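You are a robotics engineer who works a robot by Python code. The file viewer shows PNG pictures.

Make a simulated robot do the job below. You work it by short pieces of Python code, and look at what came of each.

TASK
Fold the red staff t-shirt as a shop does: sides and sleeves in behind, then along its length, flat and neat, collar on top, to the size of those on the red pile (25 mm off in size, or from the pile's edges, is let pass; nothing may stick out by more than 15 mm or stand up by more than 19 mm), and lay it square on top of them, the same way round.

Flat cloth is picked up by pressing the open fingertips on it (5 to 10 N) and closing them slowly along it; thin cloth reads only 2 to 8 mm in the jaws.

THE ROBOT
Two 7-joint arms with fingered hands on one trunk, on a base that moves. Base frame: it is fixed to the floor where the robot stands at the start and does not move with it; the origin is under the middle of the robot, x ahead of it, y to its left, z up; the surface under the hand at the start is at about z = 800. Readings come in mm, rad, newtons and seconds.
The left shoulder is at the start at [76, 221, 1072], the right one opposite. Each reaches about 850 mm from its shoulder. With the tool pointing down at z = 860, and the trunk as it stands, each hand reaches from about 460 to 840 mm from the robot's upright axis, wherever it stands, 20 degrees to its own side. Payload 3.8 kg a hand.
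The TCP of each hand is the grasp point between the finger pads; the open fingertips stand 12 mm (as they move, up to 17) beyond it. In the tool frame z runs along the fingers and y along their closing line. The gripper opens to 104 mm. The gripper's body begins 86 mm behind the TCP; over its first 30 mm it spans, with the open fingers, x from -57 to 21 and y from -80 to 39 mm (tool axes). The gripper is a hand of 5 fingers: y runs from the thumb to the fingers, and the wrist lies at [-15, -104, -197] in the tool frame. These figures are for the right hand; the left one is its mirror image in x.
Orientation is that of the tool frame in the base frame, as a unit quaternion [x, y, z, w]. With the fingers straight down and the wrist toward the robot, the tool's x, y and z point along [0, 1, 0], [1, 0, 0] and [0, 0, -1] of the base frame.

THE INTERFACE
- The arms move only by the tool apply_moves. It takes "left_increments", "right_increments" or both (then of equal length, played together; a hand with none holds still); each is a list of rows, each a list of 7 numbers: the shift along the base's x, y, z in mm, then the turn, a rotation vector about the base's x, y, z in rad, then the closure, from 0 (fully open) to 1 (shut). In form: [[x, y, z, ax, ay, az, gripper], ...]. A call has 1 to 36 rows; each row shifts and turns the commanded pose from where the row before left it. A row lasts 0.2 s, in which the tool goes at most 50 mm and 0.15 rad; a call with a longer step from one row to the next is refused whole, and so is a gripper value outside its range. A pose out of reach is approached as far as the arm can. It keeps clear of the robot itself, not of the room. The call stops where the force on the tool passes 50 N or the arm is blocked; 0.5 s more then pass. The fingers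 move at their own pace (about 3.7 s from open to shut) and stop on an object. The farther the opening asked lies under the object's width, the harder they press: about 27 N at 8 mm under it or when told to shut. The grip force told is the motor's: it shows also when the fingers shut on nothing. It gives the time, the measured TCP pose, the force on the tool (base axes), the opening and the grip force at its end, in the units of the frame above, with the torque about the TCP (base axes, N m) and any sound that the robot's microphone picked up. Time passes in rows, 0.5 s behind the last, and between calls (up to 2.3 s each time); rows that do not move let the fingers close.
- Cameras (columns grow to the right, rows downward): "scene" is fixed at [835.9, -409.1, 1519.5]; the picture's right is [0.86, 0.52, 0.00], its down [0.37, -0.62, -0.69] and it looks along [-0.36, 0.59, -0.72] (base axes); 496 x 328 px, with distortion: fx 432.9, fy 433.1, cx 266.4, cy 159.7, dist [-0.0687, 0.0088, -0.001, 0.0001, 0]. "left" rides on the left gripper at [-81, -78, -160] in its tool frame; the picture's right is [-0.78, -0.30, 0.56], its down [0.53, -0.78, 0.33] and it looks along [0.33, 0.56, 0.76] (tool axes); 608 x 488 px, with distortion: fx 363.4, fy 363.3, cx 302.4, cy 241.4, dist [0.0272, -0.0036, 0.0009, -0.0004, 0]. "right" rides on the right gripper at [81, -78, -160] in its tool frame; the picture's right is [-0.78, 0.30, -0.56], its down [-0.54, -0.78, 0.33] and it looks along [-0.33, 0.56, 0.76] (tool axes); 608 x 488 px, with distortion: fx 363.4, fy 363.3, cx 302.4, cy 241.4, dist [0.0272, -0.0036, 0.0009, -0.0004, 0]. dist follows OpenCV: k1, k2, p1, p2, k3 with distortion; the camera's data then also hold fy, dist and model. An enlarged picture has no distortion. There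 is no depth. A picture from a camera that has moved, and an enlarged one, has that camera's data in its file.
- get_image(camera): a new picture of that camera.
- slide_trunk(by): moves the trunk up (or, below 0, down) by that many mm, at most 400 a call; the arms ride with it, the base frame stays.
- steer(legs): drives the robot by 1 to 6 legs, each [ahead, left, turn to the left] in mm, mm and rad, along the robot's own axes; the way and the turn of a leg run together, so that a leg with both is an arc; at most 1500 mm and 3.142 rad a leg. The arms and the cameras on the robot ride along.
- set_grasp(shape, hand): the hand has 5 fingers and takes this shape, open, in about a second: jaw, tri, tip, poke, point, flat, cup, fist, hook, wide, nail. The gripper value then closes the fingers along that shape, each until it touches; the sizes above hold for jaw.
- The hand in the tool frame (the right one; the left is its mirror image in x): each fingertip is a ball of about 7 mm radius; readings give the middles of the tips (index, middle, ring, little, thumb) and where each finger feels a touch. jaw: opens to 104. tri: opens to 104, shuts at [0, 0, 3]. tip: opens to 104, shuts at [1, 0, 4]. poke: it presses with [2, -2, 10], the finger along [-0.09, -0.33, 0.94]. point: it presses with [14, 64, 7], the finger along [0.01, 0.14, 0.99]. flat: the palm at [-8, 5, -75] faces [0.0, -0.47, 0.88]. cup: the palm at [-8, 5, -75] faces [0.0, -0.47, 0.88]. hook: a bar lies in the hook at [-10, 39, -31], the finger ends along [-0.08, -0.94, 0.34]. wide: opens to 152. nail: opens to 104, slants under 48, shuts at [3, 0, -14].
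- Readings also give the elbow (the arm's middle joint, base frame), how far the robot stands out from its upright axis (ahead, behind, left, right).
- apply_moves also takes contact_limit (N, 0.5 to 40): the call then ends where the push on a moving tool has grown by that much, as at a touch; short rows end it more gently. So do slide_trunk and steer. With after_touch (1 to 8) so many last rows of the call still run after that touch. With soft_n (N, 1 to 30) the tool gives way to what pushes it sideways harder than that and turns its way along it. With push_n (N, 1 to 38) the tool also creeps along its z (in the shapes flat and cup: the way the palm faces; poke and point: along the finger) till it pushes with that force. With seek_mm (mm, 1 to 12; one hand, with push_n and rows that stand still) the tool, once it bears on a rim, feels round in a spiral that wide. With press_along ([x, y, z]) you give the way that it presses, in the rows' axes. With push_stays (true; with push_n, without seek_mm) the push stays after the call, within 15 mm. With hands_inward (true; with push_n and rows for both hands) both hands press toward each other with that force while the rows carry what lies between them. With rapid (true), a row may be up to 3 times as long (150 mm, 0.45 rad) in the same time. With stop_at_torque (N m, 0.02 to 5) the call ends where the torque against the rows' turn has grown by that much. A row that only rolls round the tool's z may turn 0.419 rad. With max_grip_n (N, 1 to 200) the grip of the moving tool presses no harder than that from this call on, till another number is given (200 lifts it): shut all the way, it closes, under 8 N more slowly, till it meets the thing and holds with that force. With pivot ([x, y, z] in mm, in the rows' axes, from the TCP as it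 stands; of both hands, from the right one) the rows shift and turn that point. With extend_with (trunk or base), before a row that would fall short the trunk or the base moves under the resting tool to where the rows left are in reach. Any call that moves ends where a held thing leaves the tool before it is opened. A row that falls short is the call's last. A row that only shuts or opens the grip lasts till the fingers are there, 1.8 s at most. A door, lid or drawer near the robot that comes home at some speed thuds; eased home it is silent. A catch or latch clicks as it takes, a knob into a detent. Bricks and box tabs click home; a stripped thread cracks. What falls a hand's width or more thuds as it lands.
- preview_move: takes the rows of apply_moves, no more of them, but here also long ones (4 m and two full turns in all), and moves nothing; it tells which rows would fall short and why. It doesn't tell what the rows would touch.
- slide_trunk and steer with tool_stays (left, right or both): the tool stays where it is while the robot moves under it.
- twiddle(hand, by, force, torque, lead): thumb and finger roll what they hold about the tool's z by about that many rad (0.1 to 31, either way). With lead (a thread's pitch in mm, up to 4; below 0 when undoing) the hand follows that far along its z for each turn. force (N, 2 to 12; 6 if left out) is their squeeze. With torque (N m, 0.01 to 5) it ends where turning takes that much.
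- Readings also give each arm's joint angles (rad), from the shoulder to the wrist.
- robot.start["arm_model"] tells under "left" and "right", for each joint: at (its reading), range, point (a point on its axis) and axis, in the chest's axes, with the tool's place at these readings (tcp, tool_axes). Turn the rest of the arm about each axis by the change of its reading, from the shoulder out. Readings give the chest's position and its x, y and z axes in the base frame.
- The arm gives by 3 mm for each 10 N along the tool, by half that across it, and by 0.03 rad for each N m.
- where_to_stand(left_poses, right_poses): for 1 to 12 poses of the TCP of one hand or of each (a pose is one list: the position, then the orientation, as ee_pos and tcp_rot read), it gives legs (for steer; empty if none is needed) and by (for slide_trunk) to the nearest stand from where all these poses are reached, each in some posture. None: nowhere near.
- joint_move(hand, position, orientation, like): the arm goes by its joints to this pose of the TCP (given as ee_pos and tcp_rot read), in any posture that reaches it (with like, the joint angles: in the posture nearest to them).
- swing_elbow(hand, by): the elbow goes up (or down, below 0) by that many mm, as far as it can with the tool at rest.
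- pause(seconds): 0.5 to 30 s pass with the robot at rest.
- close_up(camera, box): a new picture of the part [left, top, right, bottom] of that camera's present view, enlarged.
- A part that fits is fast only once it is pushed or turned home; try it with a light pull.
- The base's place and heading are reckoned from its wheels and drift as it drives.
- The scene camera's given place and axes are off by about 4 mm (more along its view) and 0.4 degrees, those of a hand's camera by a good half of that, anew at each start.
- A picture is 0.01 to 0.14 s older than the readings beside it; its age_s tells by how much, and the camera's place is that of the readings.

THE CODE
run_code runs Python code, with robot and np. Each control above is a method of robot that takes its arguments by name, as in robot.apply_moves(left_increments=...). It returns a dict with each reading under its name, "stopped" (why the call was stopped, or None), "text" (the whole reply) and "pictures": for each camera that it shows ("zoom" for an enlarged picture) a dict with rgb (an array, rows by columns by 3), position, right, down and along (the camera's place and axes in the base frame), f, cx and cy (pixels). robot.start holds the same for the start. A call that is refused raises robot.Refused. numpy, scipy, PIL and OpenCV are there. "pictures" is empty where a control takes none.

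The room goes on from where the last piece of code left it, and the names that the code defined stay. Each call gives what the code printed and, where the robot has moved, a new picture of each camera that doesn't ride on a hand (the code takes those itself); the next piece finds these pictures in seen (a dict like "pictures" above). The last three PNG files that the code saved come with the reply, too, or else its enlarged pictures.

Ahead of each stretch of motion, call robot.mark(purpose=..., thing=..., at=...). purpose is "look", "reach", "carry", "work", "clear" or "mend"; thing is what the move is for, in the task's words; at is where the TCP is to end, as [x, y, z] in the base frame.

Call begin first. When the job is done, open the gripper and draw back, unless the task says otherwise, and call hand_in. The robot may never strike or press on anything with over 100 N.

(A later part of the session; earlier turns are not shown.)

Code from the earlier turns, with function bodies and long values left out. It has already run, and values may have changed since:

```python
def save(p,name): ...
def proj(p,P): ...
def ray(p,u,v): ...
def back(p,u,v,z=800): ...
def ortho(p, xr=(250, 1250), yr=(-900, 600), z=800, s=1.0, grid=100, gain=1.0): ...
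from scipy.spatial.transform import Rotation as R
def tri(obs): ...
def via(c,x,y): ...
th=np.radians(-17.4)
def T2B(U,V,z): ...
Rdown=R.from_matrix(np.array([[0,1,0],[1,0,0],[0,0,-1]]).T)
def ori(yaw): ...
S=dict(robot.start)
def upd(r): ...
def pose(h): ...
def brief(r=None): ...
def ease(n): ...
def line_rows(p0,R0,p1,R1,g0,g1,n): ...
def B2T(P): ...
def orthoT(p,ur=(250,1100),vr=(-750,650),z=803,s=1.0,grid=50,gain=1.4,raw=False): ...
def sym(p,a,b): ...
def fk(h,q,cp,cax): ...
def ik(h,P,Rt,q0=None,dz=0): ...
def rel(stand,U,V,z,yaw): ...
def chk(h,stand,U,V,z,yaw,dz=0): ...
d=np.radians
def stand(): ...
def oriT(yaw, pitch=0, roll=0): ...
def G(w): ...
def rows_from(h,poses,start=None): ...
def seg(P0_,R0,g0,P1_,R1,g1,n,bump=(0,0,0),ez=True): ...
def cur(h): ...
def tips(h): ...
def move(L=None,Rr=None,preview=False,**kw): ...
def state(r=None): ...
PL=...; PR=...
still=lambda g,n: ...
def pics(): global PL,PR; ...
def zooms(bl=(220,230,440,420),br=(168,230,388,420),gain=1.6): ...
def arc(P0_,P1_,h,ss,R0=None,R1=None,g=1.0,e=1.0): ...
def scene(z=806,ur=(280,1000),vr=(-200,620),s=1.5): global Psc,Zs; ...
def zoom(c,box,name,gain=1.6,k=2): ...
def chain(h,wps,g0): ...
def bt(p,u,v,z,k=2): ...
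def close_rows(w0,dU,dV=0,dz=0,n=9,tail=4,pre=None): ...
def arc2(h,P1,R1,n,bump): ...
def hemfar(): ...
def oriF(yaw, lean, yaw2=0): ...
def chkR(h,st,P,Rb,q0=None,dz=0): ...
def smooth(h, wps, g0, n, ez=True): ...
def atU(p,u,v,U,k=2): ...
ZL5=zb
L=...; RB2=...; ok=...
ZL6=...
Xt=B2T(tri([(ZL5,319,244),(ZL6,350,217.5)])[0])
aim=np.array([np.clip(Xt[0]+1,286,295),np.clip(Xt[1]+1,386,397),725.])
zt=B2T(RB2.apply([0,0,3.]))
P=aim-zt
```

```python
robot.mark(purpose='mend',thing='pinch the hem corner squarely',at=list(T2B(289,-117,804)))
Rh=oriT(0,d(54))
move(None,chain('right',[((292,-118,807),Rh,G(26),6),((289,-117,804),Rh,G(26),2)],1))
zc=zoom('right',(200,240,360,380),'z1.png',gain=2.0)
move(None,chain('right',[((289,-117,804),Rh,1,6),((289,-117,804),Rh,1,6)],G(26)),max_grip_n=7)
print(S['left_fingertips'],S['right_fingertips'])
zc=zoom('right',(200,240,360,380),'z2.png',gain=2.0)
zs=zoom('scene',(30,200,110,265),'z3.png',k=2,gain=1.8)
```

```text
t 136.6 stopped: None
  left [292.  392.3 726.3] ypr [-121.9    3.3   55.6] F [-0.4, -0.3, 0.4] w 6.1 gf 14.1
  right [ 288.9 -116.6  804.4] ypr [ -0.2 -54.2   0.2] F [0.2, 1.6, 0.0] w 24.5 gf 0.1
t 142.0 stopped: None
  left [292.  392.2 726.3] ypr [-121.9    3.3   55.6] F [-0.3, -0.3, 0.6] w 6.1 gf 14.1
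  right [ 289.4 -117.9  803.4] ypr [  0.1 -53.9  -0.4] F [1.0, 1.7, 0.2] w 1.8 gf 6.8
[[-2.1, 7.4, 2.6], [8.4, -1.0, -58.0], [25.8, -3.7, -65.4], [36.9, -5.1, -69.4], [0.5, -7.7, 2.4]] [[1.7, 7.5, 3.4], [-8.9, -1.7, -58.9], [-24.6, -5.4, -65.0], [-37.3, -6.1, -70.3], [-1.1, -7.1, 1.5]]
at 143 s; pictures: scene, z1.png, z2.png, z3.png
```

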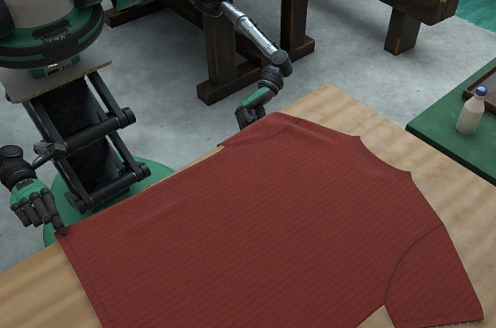

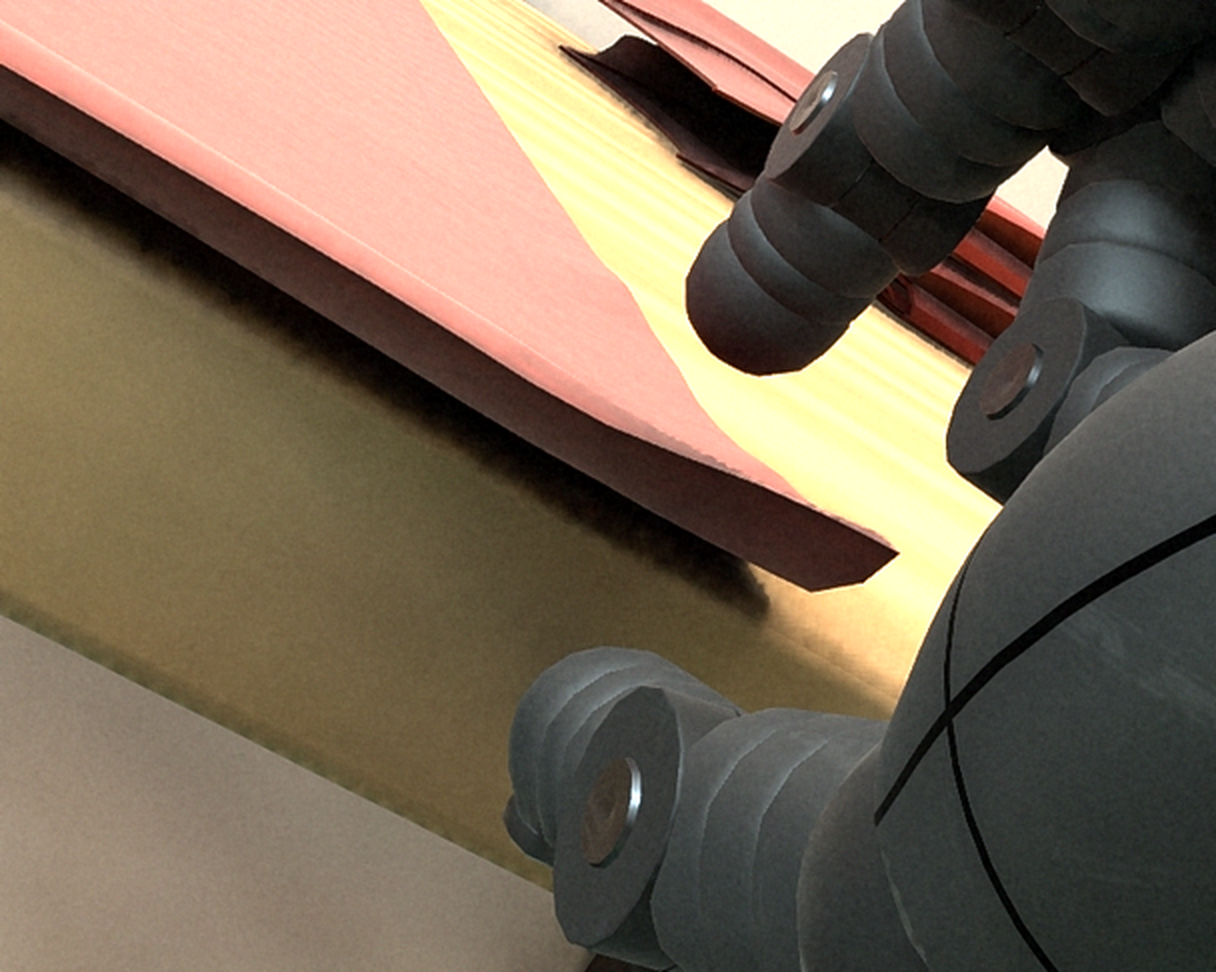

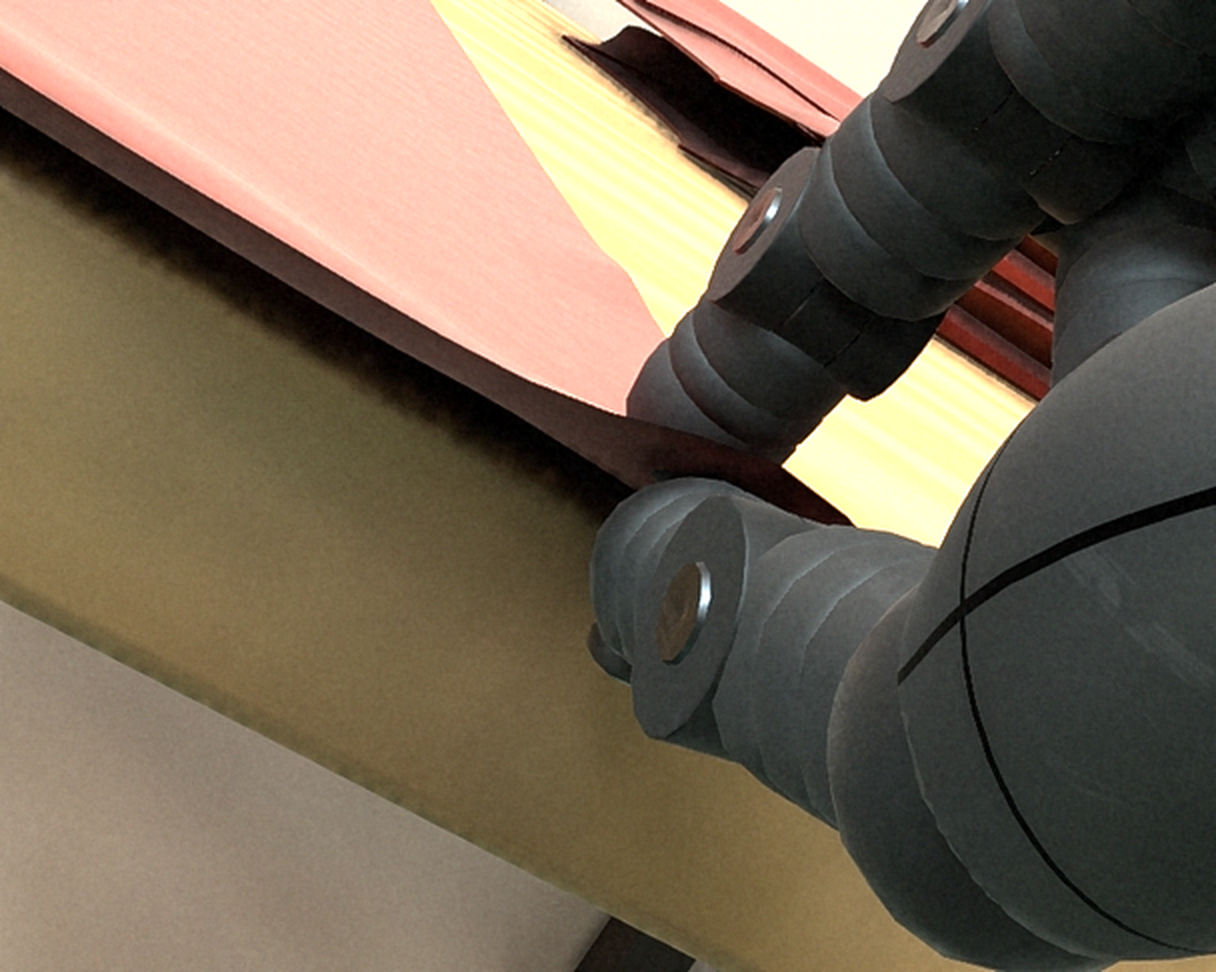

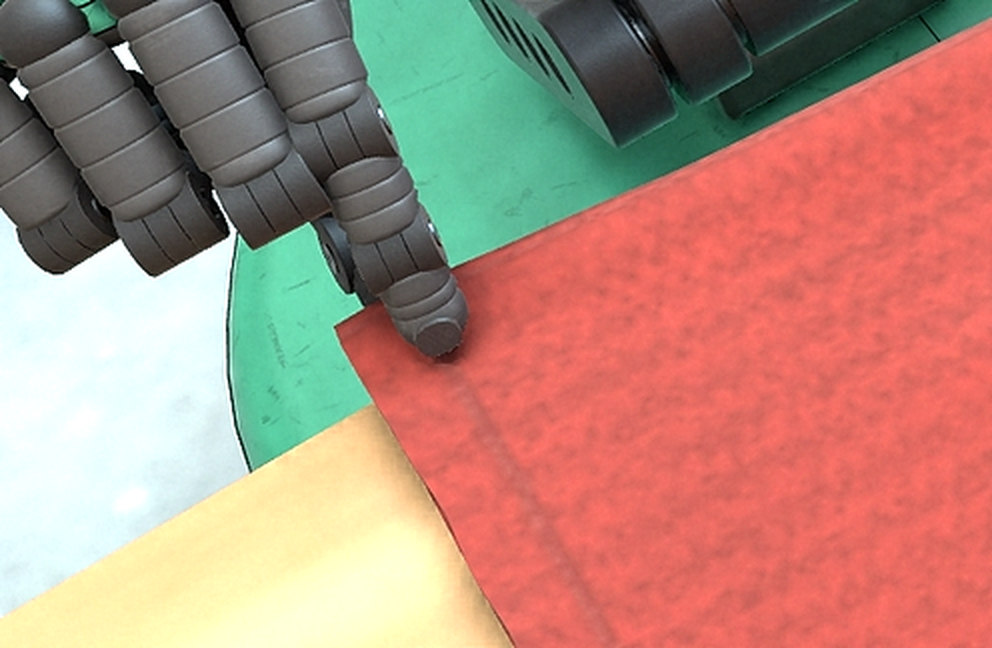

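```python
from scipy.spatial.transform import Slerp
phi=d(3.8)
def oriG(yaw,lean,roll):
    # yaw about the fingers, then roll about U (>0: wrist leans to the left, +V), then lean about V (>0: fingers toward +U)
    return R.from_euler('z',th-phi)*R.from_euler('y',-lean)*R.from_euler('x',-roll)*R.from_euler('z',yaw)*Rdown
Rl0=cur('left')[1]; RlA=oriG(d(-25),d(-5),d(32)); RlE=oriG(d(-10),d(-28),d(30))
print(np.round(B2T(RlE.apply([0,0,1])),2),np.round(B2T(RlE.apply([0,1,0])),2))
sl=Slerp([0,1],R.concatenate([Rl0,RlA]))
L1=smooth('left',[((250,392,742),sl(0.08),1),((226,393,800),sl(0.25),1),((244,392,878),sl(0.45),1),((315,387,968),sl(0.72),1),((429,380,1012),RlA,1)],1,26)
pr,Rr0=cur('right'); RrA=oriG(0,d(-12),0); sr=Slerp([0,1],R.concatenate([Rr0,RrA]))
R1=[]
for P,_,_ in L1:
    a_=np.arctan2(max(P[2]-803,0),max(429-P[0],1e-3)); f=a_/(np.pi/2)   # same turning angle as the sleeve
    rr=99-5*np.sin(2*a_)-3*f
    R1.append((np.array([pr[0]+99-rr*np.cos(a_),pr[1]-6.4*(1-np.cos(a_)),pr[2]+rr*np.sin(a_)+2*f]),sr(min(f,1)),1.0))
print(R1[-1][0]); pv=move(L1,R1,preview=True); print(pv)
if pv.startswith('every'):
    robot.mark(purpose='work',thing='fold the near side and sleeve in',at=list(T2B(645,365,822)))
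    move(L1,R1,max_grip_n=8); print(S['left_fingertips'][::4],S['right_fingertips'][::4]); pics(); scene(ur=(200,950))
```

```text
[-0.44 -0.47 -0.76] [ 0.9  -0.21 -0.39]
[ 388.38515347 -124.2548679   901.3999552 ]
every row is in reach
t 151.0 stopped: None
  left [ 428.8  380.  1011.1] ypr [-25.2  -8.2 -31.2] F [-0.9, 0.1, -0.5] w 3.8 gf 7.7
  right [ 388.4 -123.4  901.6] ypr [-3.4 12.3  0.5] F [0.4, -0.2, -0.3] w 0.2 gf 8.5
[[-0.5, 6.7, 3.0], [0.3, -9.4, 2.3]] [[0.5, 7.0, 4.0], [-0.7, -4.9, 1.9]]
at 152 s; pictures: scene, h.png, s.png, o.png
```

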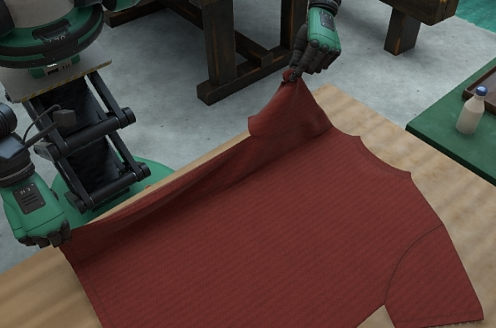

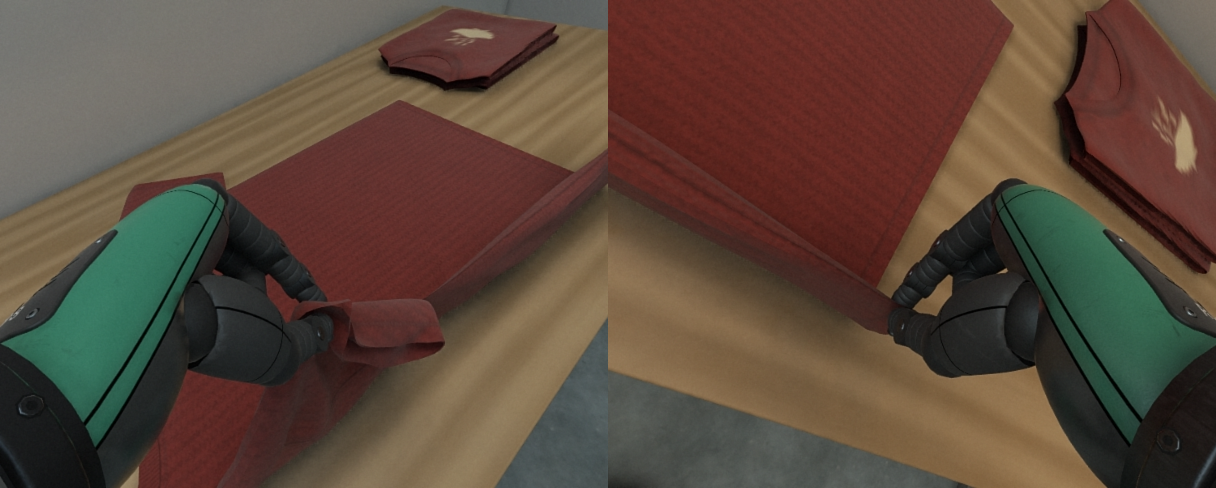

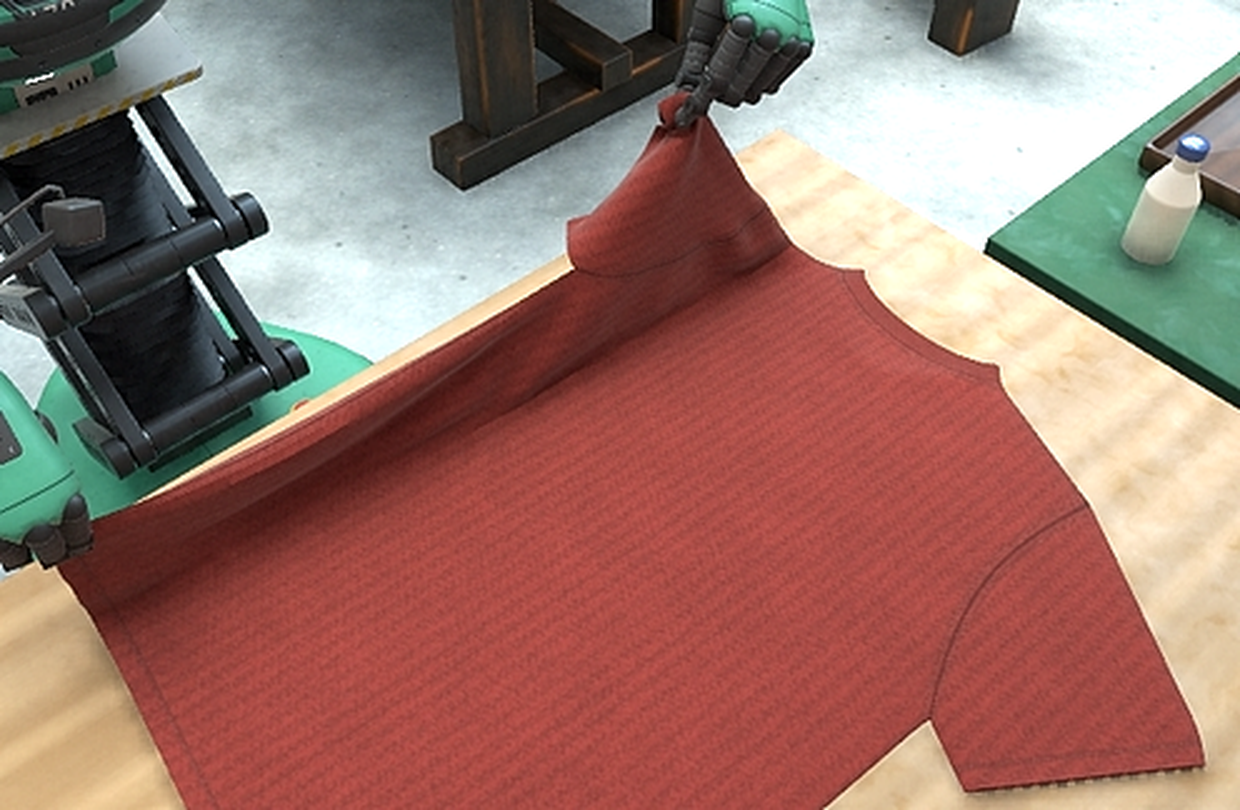

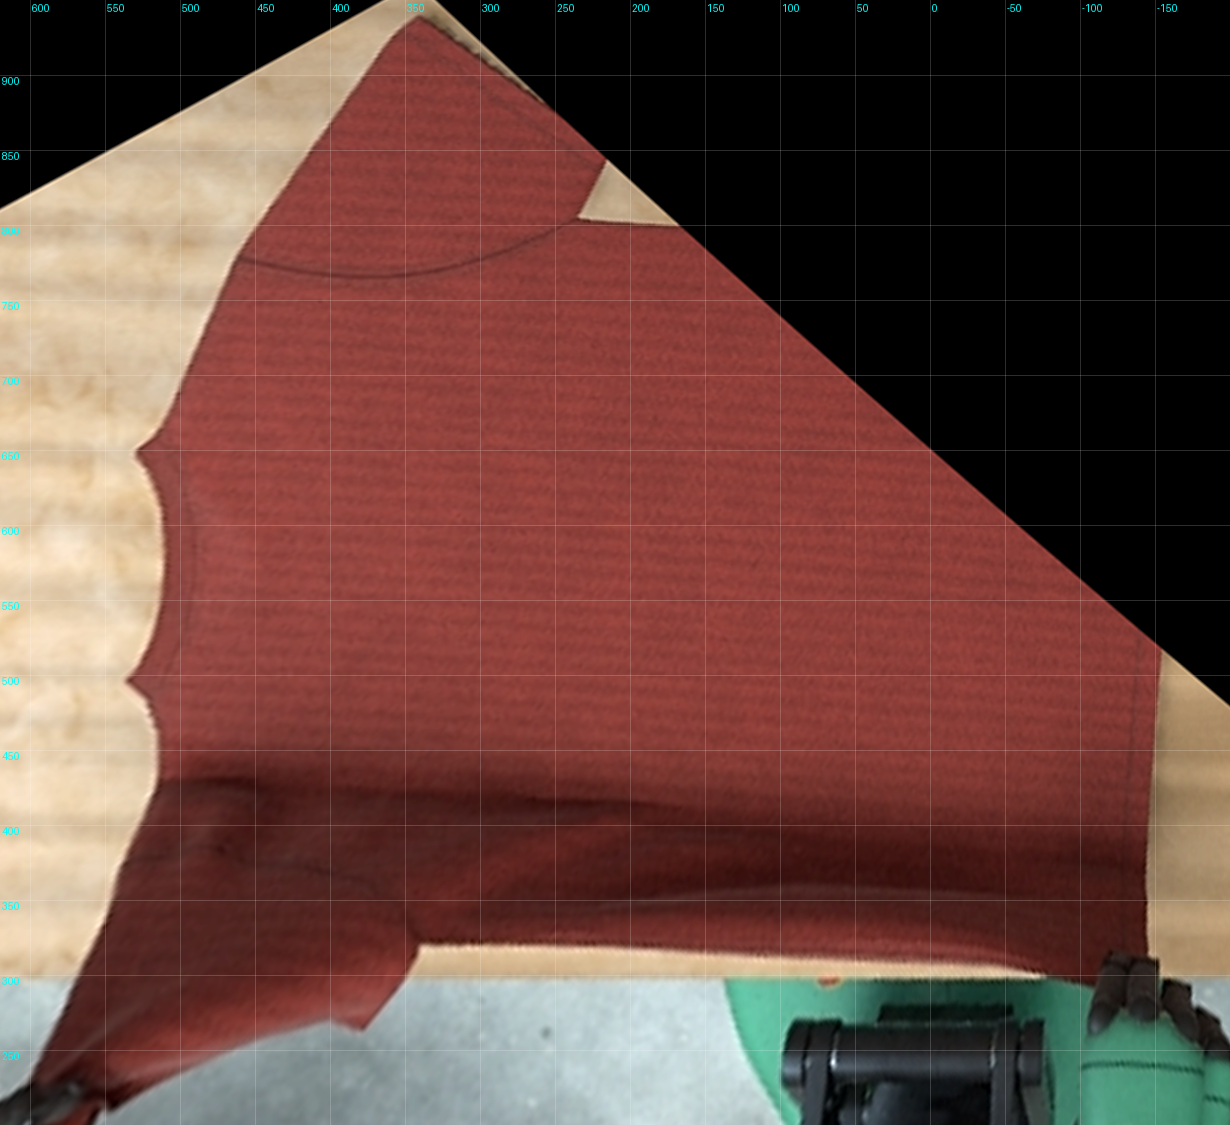

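```python
r=upd(robot.steer(legs=[[195,35,0]],tool_stays='both')); state(r); print(stand())
def arc_down(h,Pend,Rend,n,sag=0.07,z0=803):
    p,Rr=cur(h); Pend=np.array(Pend,float); sl=Slerp([0,1],R.concatenate([Rr,Rend])); out=[]
    for s in ease(n)[1:]:
        a_=s*np.pi/2; k=1-sag*np.sin(2*a_)
        out.append((np.r_[p[:2]+(Pend[:2]-p[:2])*np.sin(a_)*k,Pend[2]+(p[2]-Pend[2])*np.cos(a_)*k],sl(s),1.0))
    return out
RrE=oriG(0,d(-30),0)
L2=arc_down('left',(636,367,826),RlE,16); R2=arc_down('right',(481,-132,820),RrE,16)
pv=move(L2,R2,preview=True); print(pv)
if pv.startswith('every'):
    move(L2,R2); print(S['left_fingertips'][::4],S['right_fingertips'][::4]); pics(); scene(ur=(250,950))
```

```text
t 158.8 stopped: None
  left [ 433.1  383.4 1011.7] ypr [-24.8  -8.4 -31.1] F [-0.9, 0.1, -0.3] w 3.8 gf 8.0
  right [ 393.9 -120.9  901.9] ypr [-3.6 11.9  0.4] F [0.6, -0.3, 0.0] w 0.2 gf 8.1
(np.float64(-25.52299529258979), np.float64(129.59794254267482), np.float64(-0.006312710152986678))
every row is in reach
t 163.8 stopped: None
  left [636.1 366.8 825.9] ypr [-13.2  22.5 -34.1] F [-1.1, 0.4, -0.2] w 3.8 gf 7.9
  right [ 481.3 -132.3  820.1] ypr [-3.8 29.9 -0.2] F [0.3, -0.9, 0.2] w 0.2 gf 7.9
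[[-0.5, 6.7, 3.0], [0.3, -9.4, 2.3]] [[0.5, 7.0, 4.0], [-0.7, -4.9, 1.9]]
at 164 s; pictures: scene, h.png, s.png, o.png
```

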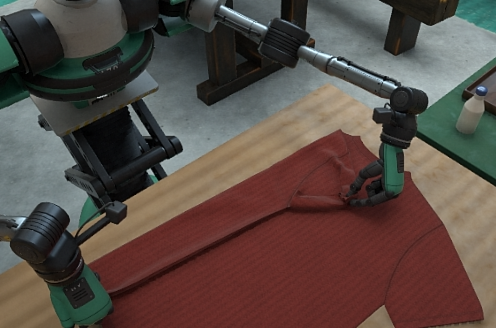

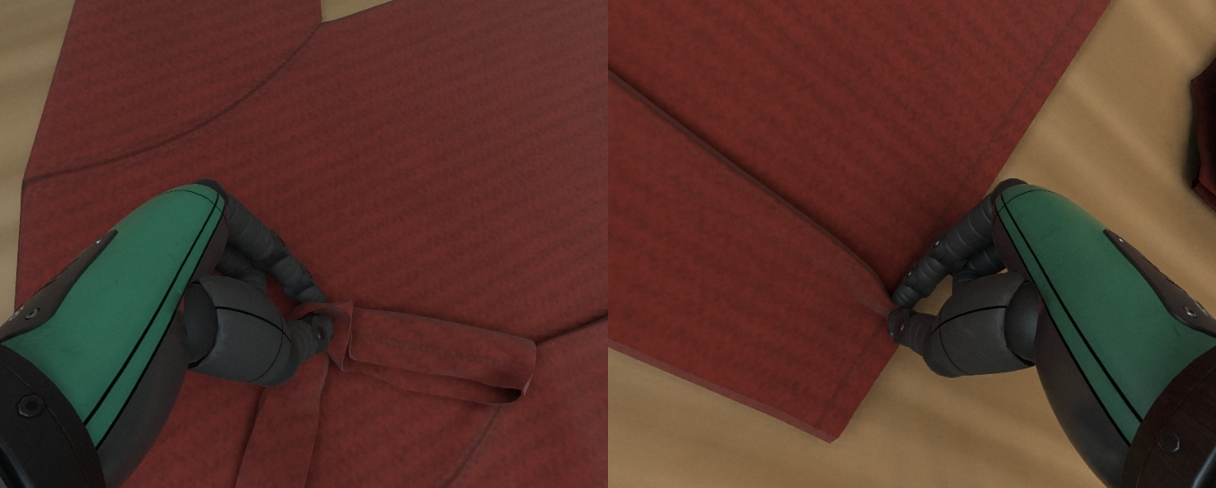

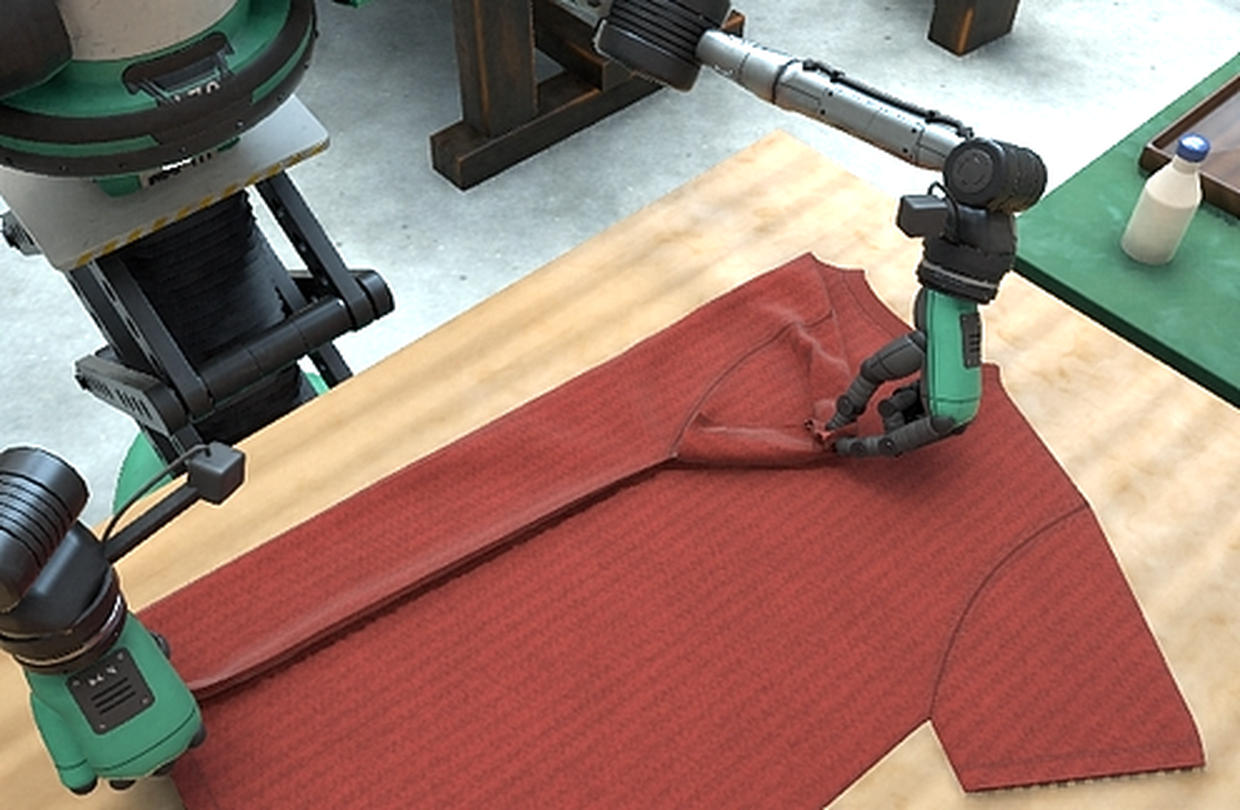

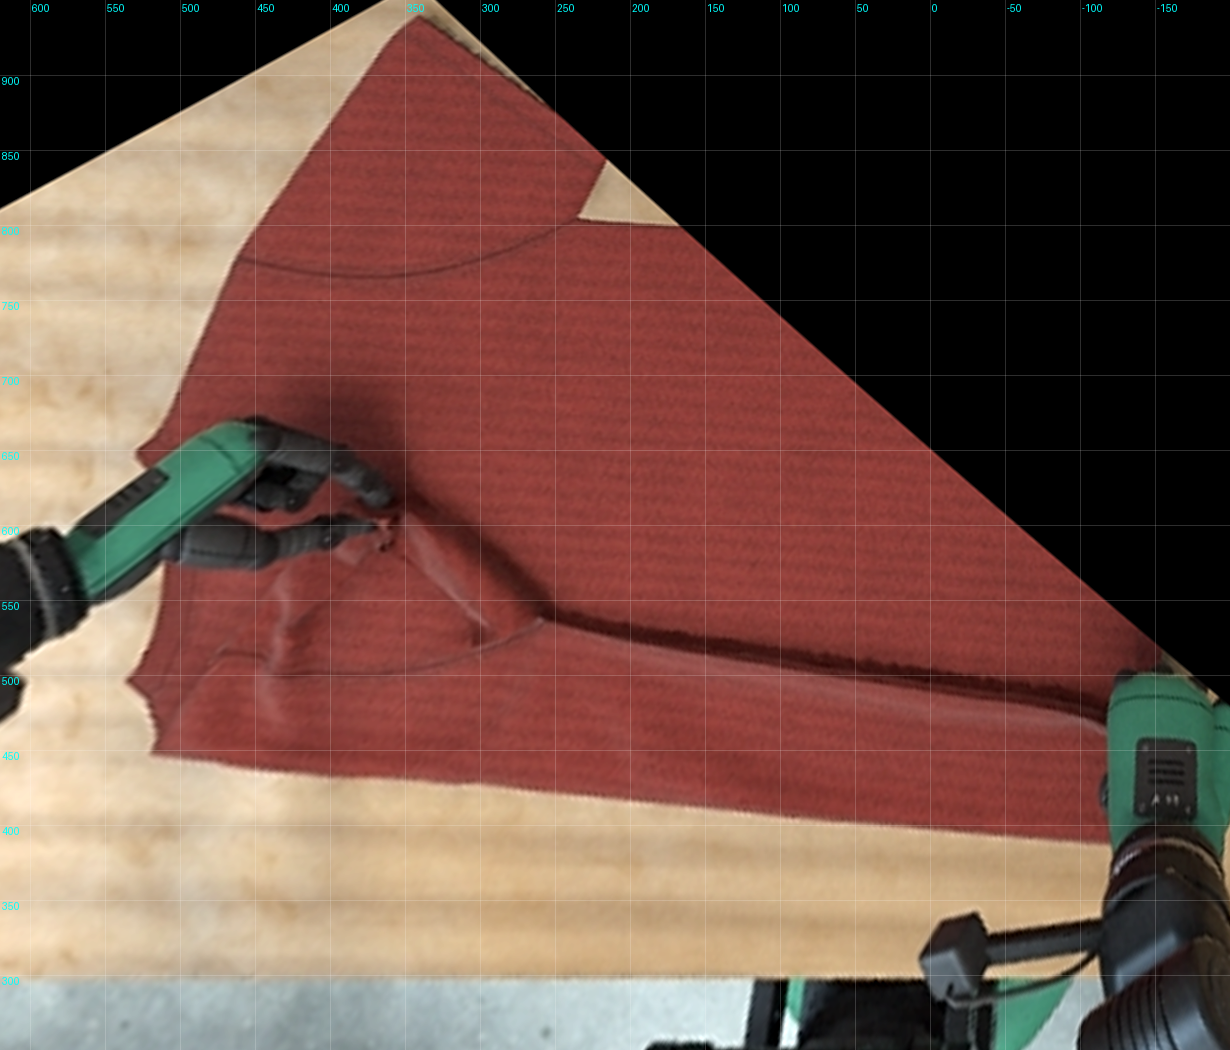

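```python
L=chain('left',[((637,366,821),RlE,1,3),((646,364,823),oriG(d(-10),d(-18),d(26)),G(26),6),((668,360,826),oriG(d(-10),d(-8),d(20)),G(32),4),((680,362,885),oriG(d(-10),0,d(10)),G(36),4)],1)
Rr_=chain('right',[((492,-133,818),RrE,1,3),((499,-134,821),oriG(0,d(-15),0),G(22),6),((522,-135,826),oriG(0,d(-3),0),G(30),4),((545,-135,880),oriG(0,0,0),G(36),4)],1)
pv=move(L,Rr_,preview=True); print(pv)
if pv.startswith('every'):
    robot.mark(purpose='clear',thing='near side of the red t-shirt',at=list(T2B(680,362,885)))
    move(L,Rr_); pics(); scene(ur=(250,950))
```

```text
every row is in reach
t 167.8 stopped: None
  left [679.6 362.4 885.1] ypr [-13.4  -1.4  -9.8] F [-0.8, -0.1, 0.2] w 37.6 gf 0.1
  right [ 545.4 -134.8  878.9] ypr [-3.9  0.3  0.2] F [0.7, 0.0, -0.3] w 34.7 gf 0.0
at 168 s; pictures: scene, h.png, s.png, o.png
```

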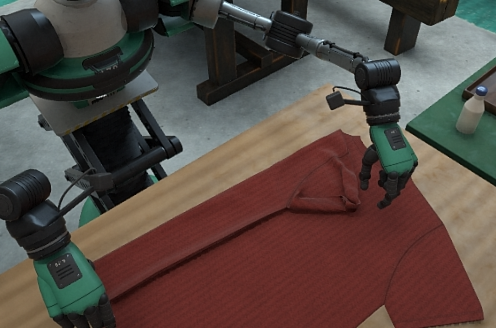

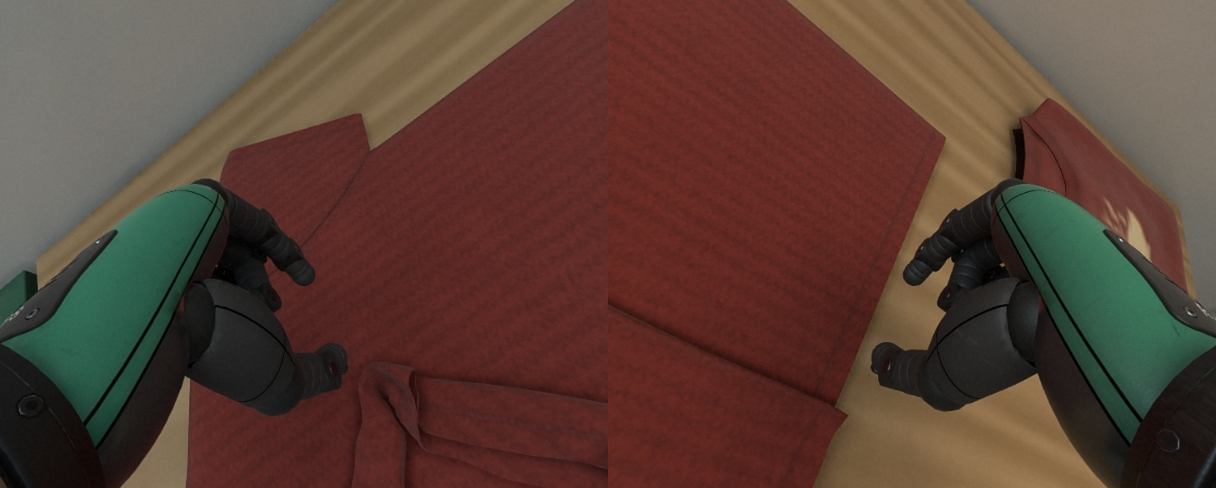

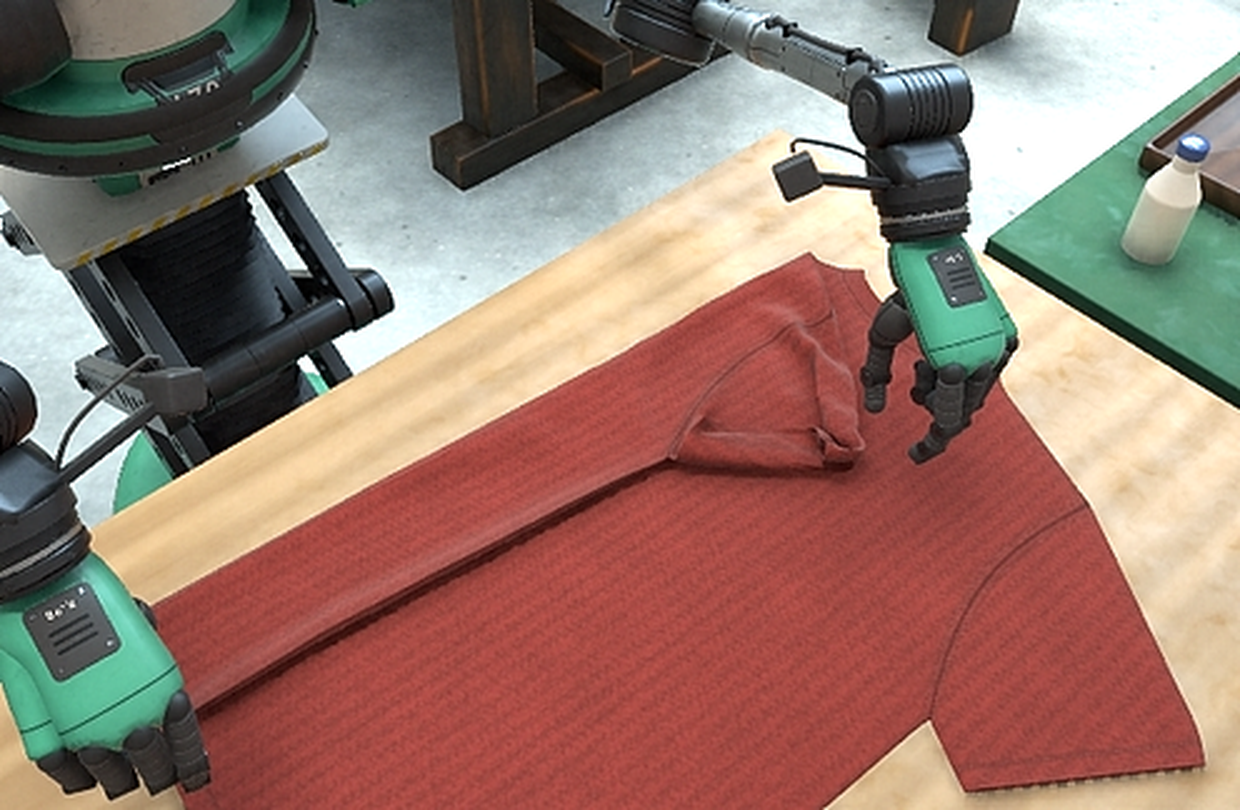

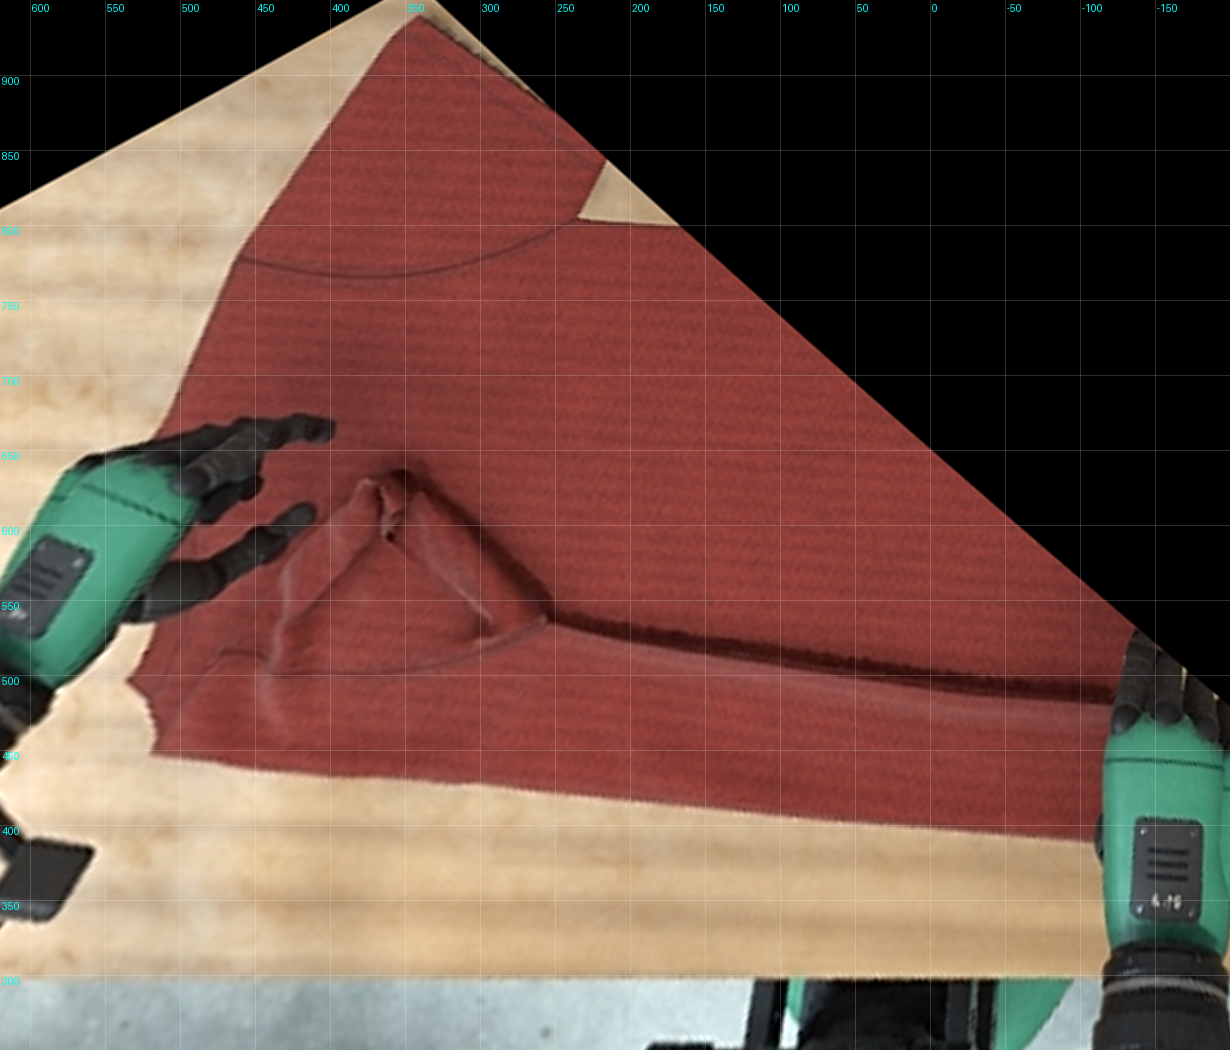

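```python
za=zoom('scene',(275,150,385,230),'z1.png',k=3,gain=1.4)
zb=zoom('left',(340,330,608,488),'z2.png',gain=1.7)
```

```text
at 168 s; pictures: z1.png, z2.png
```

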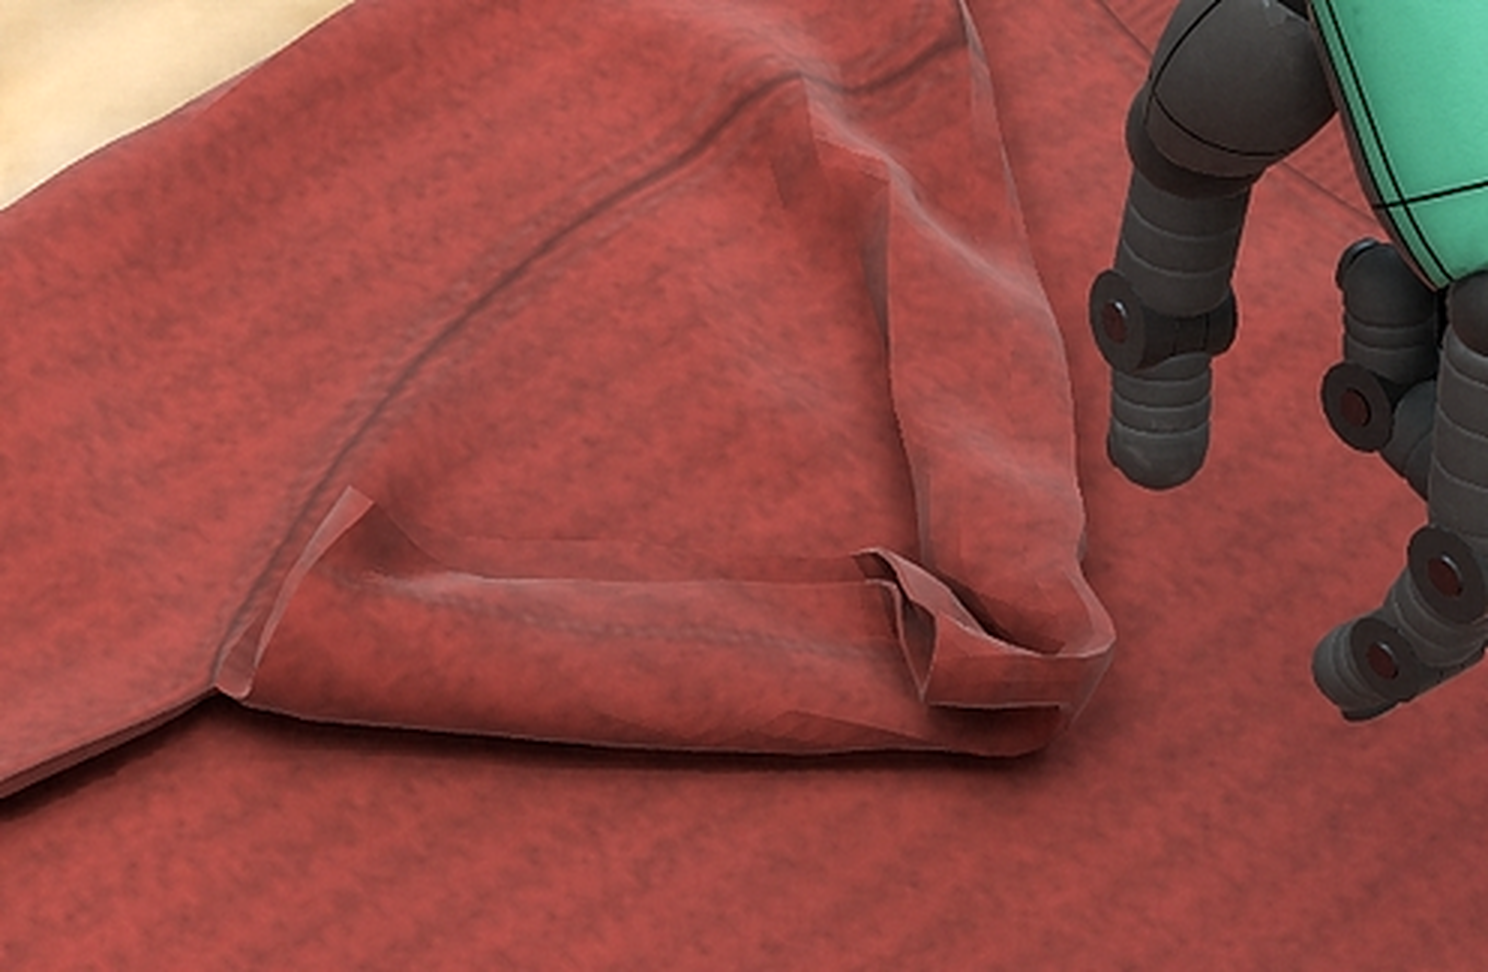

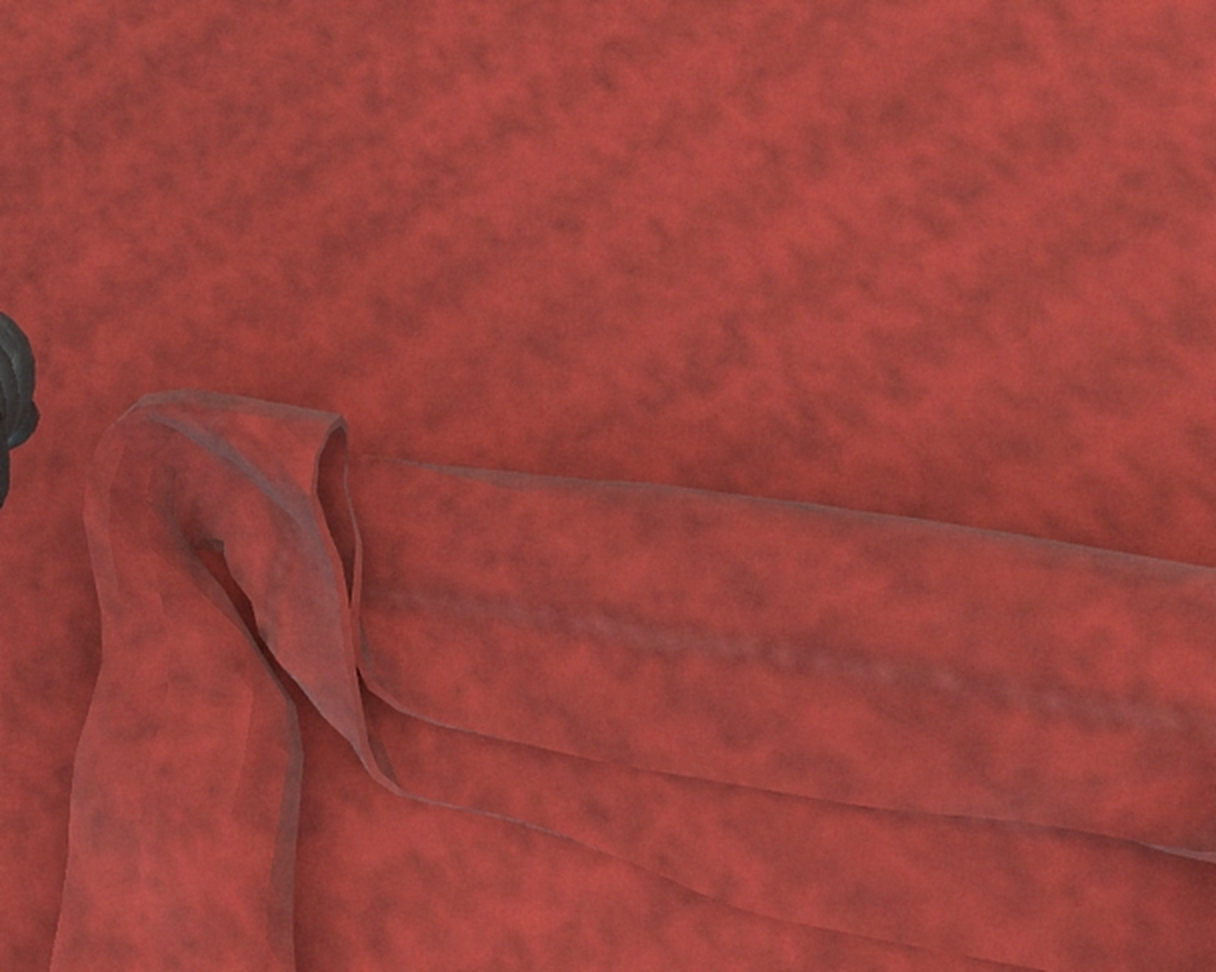

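```python
for n,a,b in[('tip',(340,415),(925,703)),('front corner',(400,793),(865,550)),('back corner',(362,675),(890,582)),('ridge kink',(295,720),(925,520))]:
    X,e=tri([(zb,a[0]/2,a[1]/2),(za,b[0]/3,b[1]/3)]); print(n,np.round(B2T(X),1),np.round(e,1))
for z_ in(815,825,835): print(z_,'lower corner',bt(za,355,490,z_,3),'armpit',bt(za,215,688,z_,3),'tip',bt(zb,340,415,z_))
```

```text
tip [633.  334.6 828.4] [7. 7.]
front corner [599.2 358.  817.6] [5.9 5.9]
back corner [610.  352.2 824. ] [6.6 6.6]
ridge kink [609.4 360.  834.1] [6.7 6.7]
815 lower corner [526.1 298.8 815. ] armpit [541.4 250.6 815. ] tip [641.1 340.1 815. ]
825 lower corner [531.7 292.5 825. ] armpit [546.8 245.1 825. ] tip [638.9 339.7 825. ]
835 lower corner [537.2 286.3 835. ] armpit [552.1 239.5 835. ] tip [636.6 339.3 835. ]
at 168 s; pictures: none, as the robot has not moved
```

```python
print('far armpit by left cam',bt(PL,370,151,803,1),' scene: 805,236'); print('far hem by right cam',bt(PR,945-608,138,803,1),'flap corner',bt(PR,847-608,415,808,1))
def oriH(yaw,pitch=0,roll=0): return oriT(d(yaw),d(pitch),d(roll))
Rc=oriH(-40,15)
L=chain('left',[((545,292,868),Rc,G(32),8,{})],G(36))
pv=move(L,None,preview=True); print(pv)
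if pv.startswith('every'):
    robot.mark(purpose='work',thing='turn the near cuff out flat',at=list(T2B(545,292,825)))
    move(L,None); pics(); zb2=zoom('left',(260,230,500,440),'z2.png',gain=1.7)
    orthoT(PL,ur=(460,700),vr=(180,420),z=815,s=4,grid=20).save('o.png')
```

```text
far armpit by left cam [809.6 251.  803. ]  scene: 805,236
far hem by right cam [ 772.  -168.6  803. ] flap corner [ 496.2 -155.   808. ]
every row is in reach
t 169.9 stopped: None
  left [544.5 291.9 868.4] ypr [-39.9 -15.1   0.1] F [-0.4, 0.1, 0.4] w 33.8 gf 0.1
  right [ 545.4 -134.6  879.2] ypr [-3.9  0.3  0.2] F [0.7, -0.1, -0.2] w 34.7 gf 0.0
at 170 s; pictures: scene, h.png, z2.png, o.png
```

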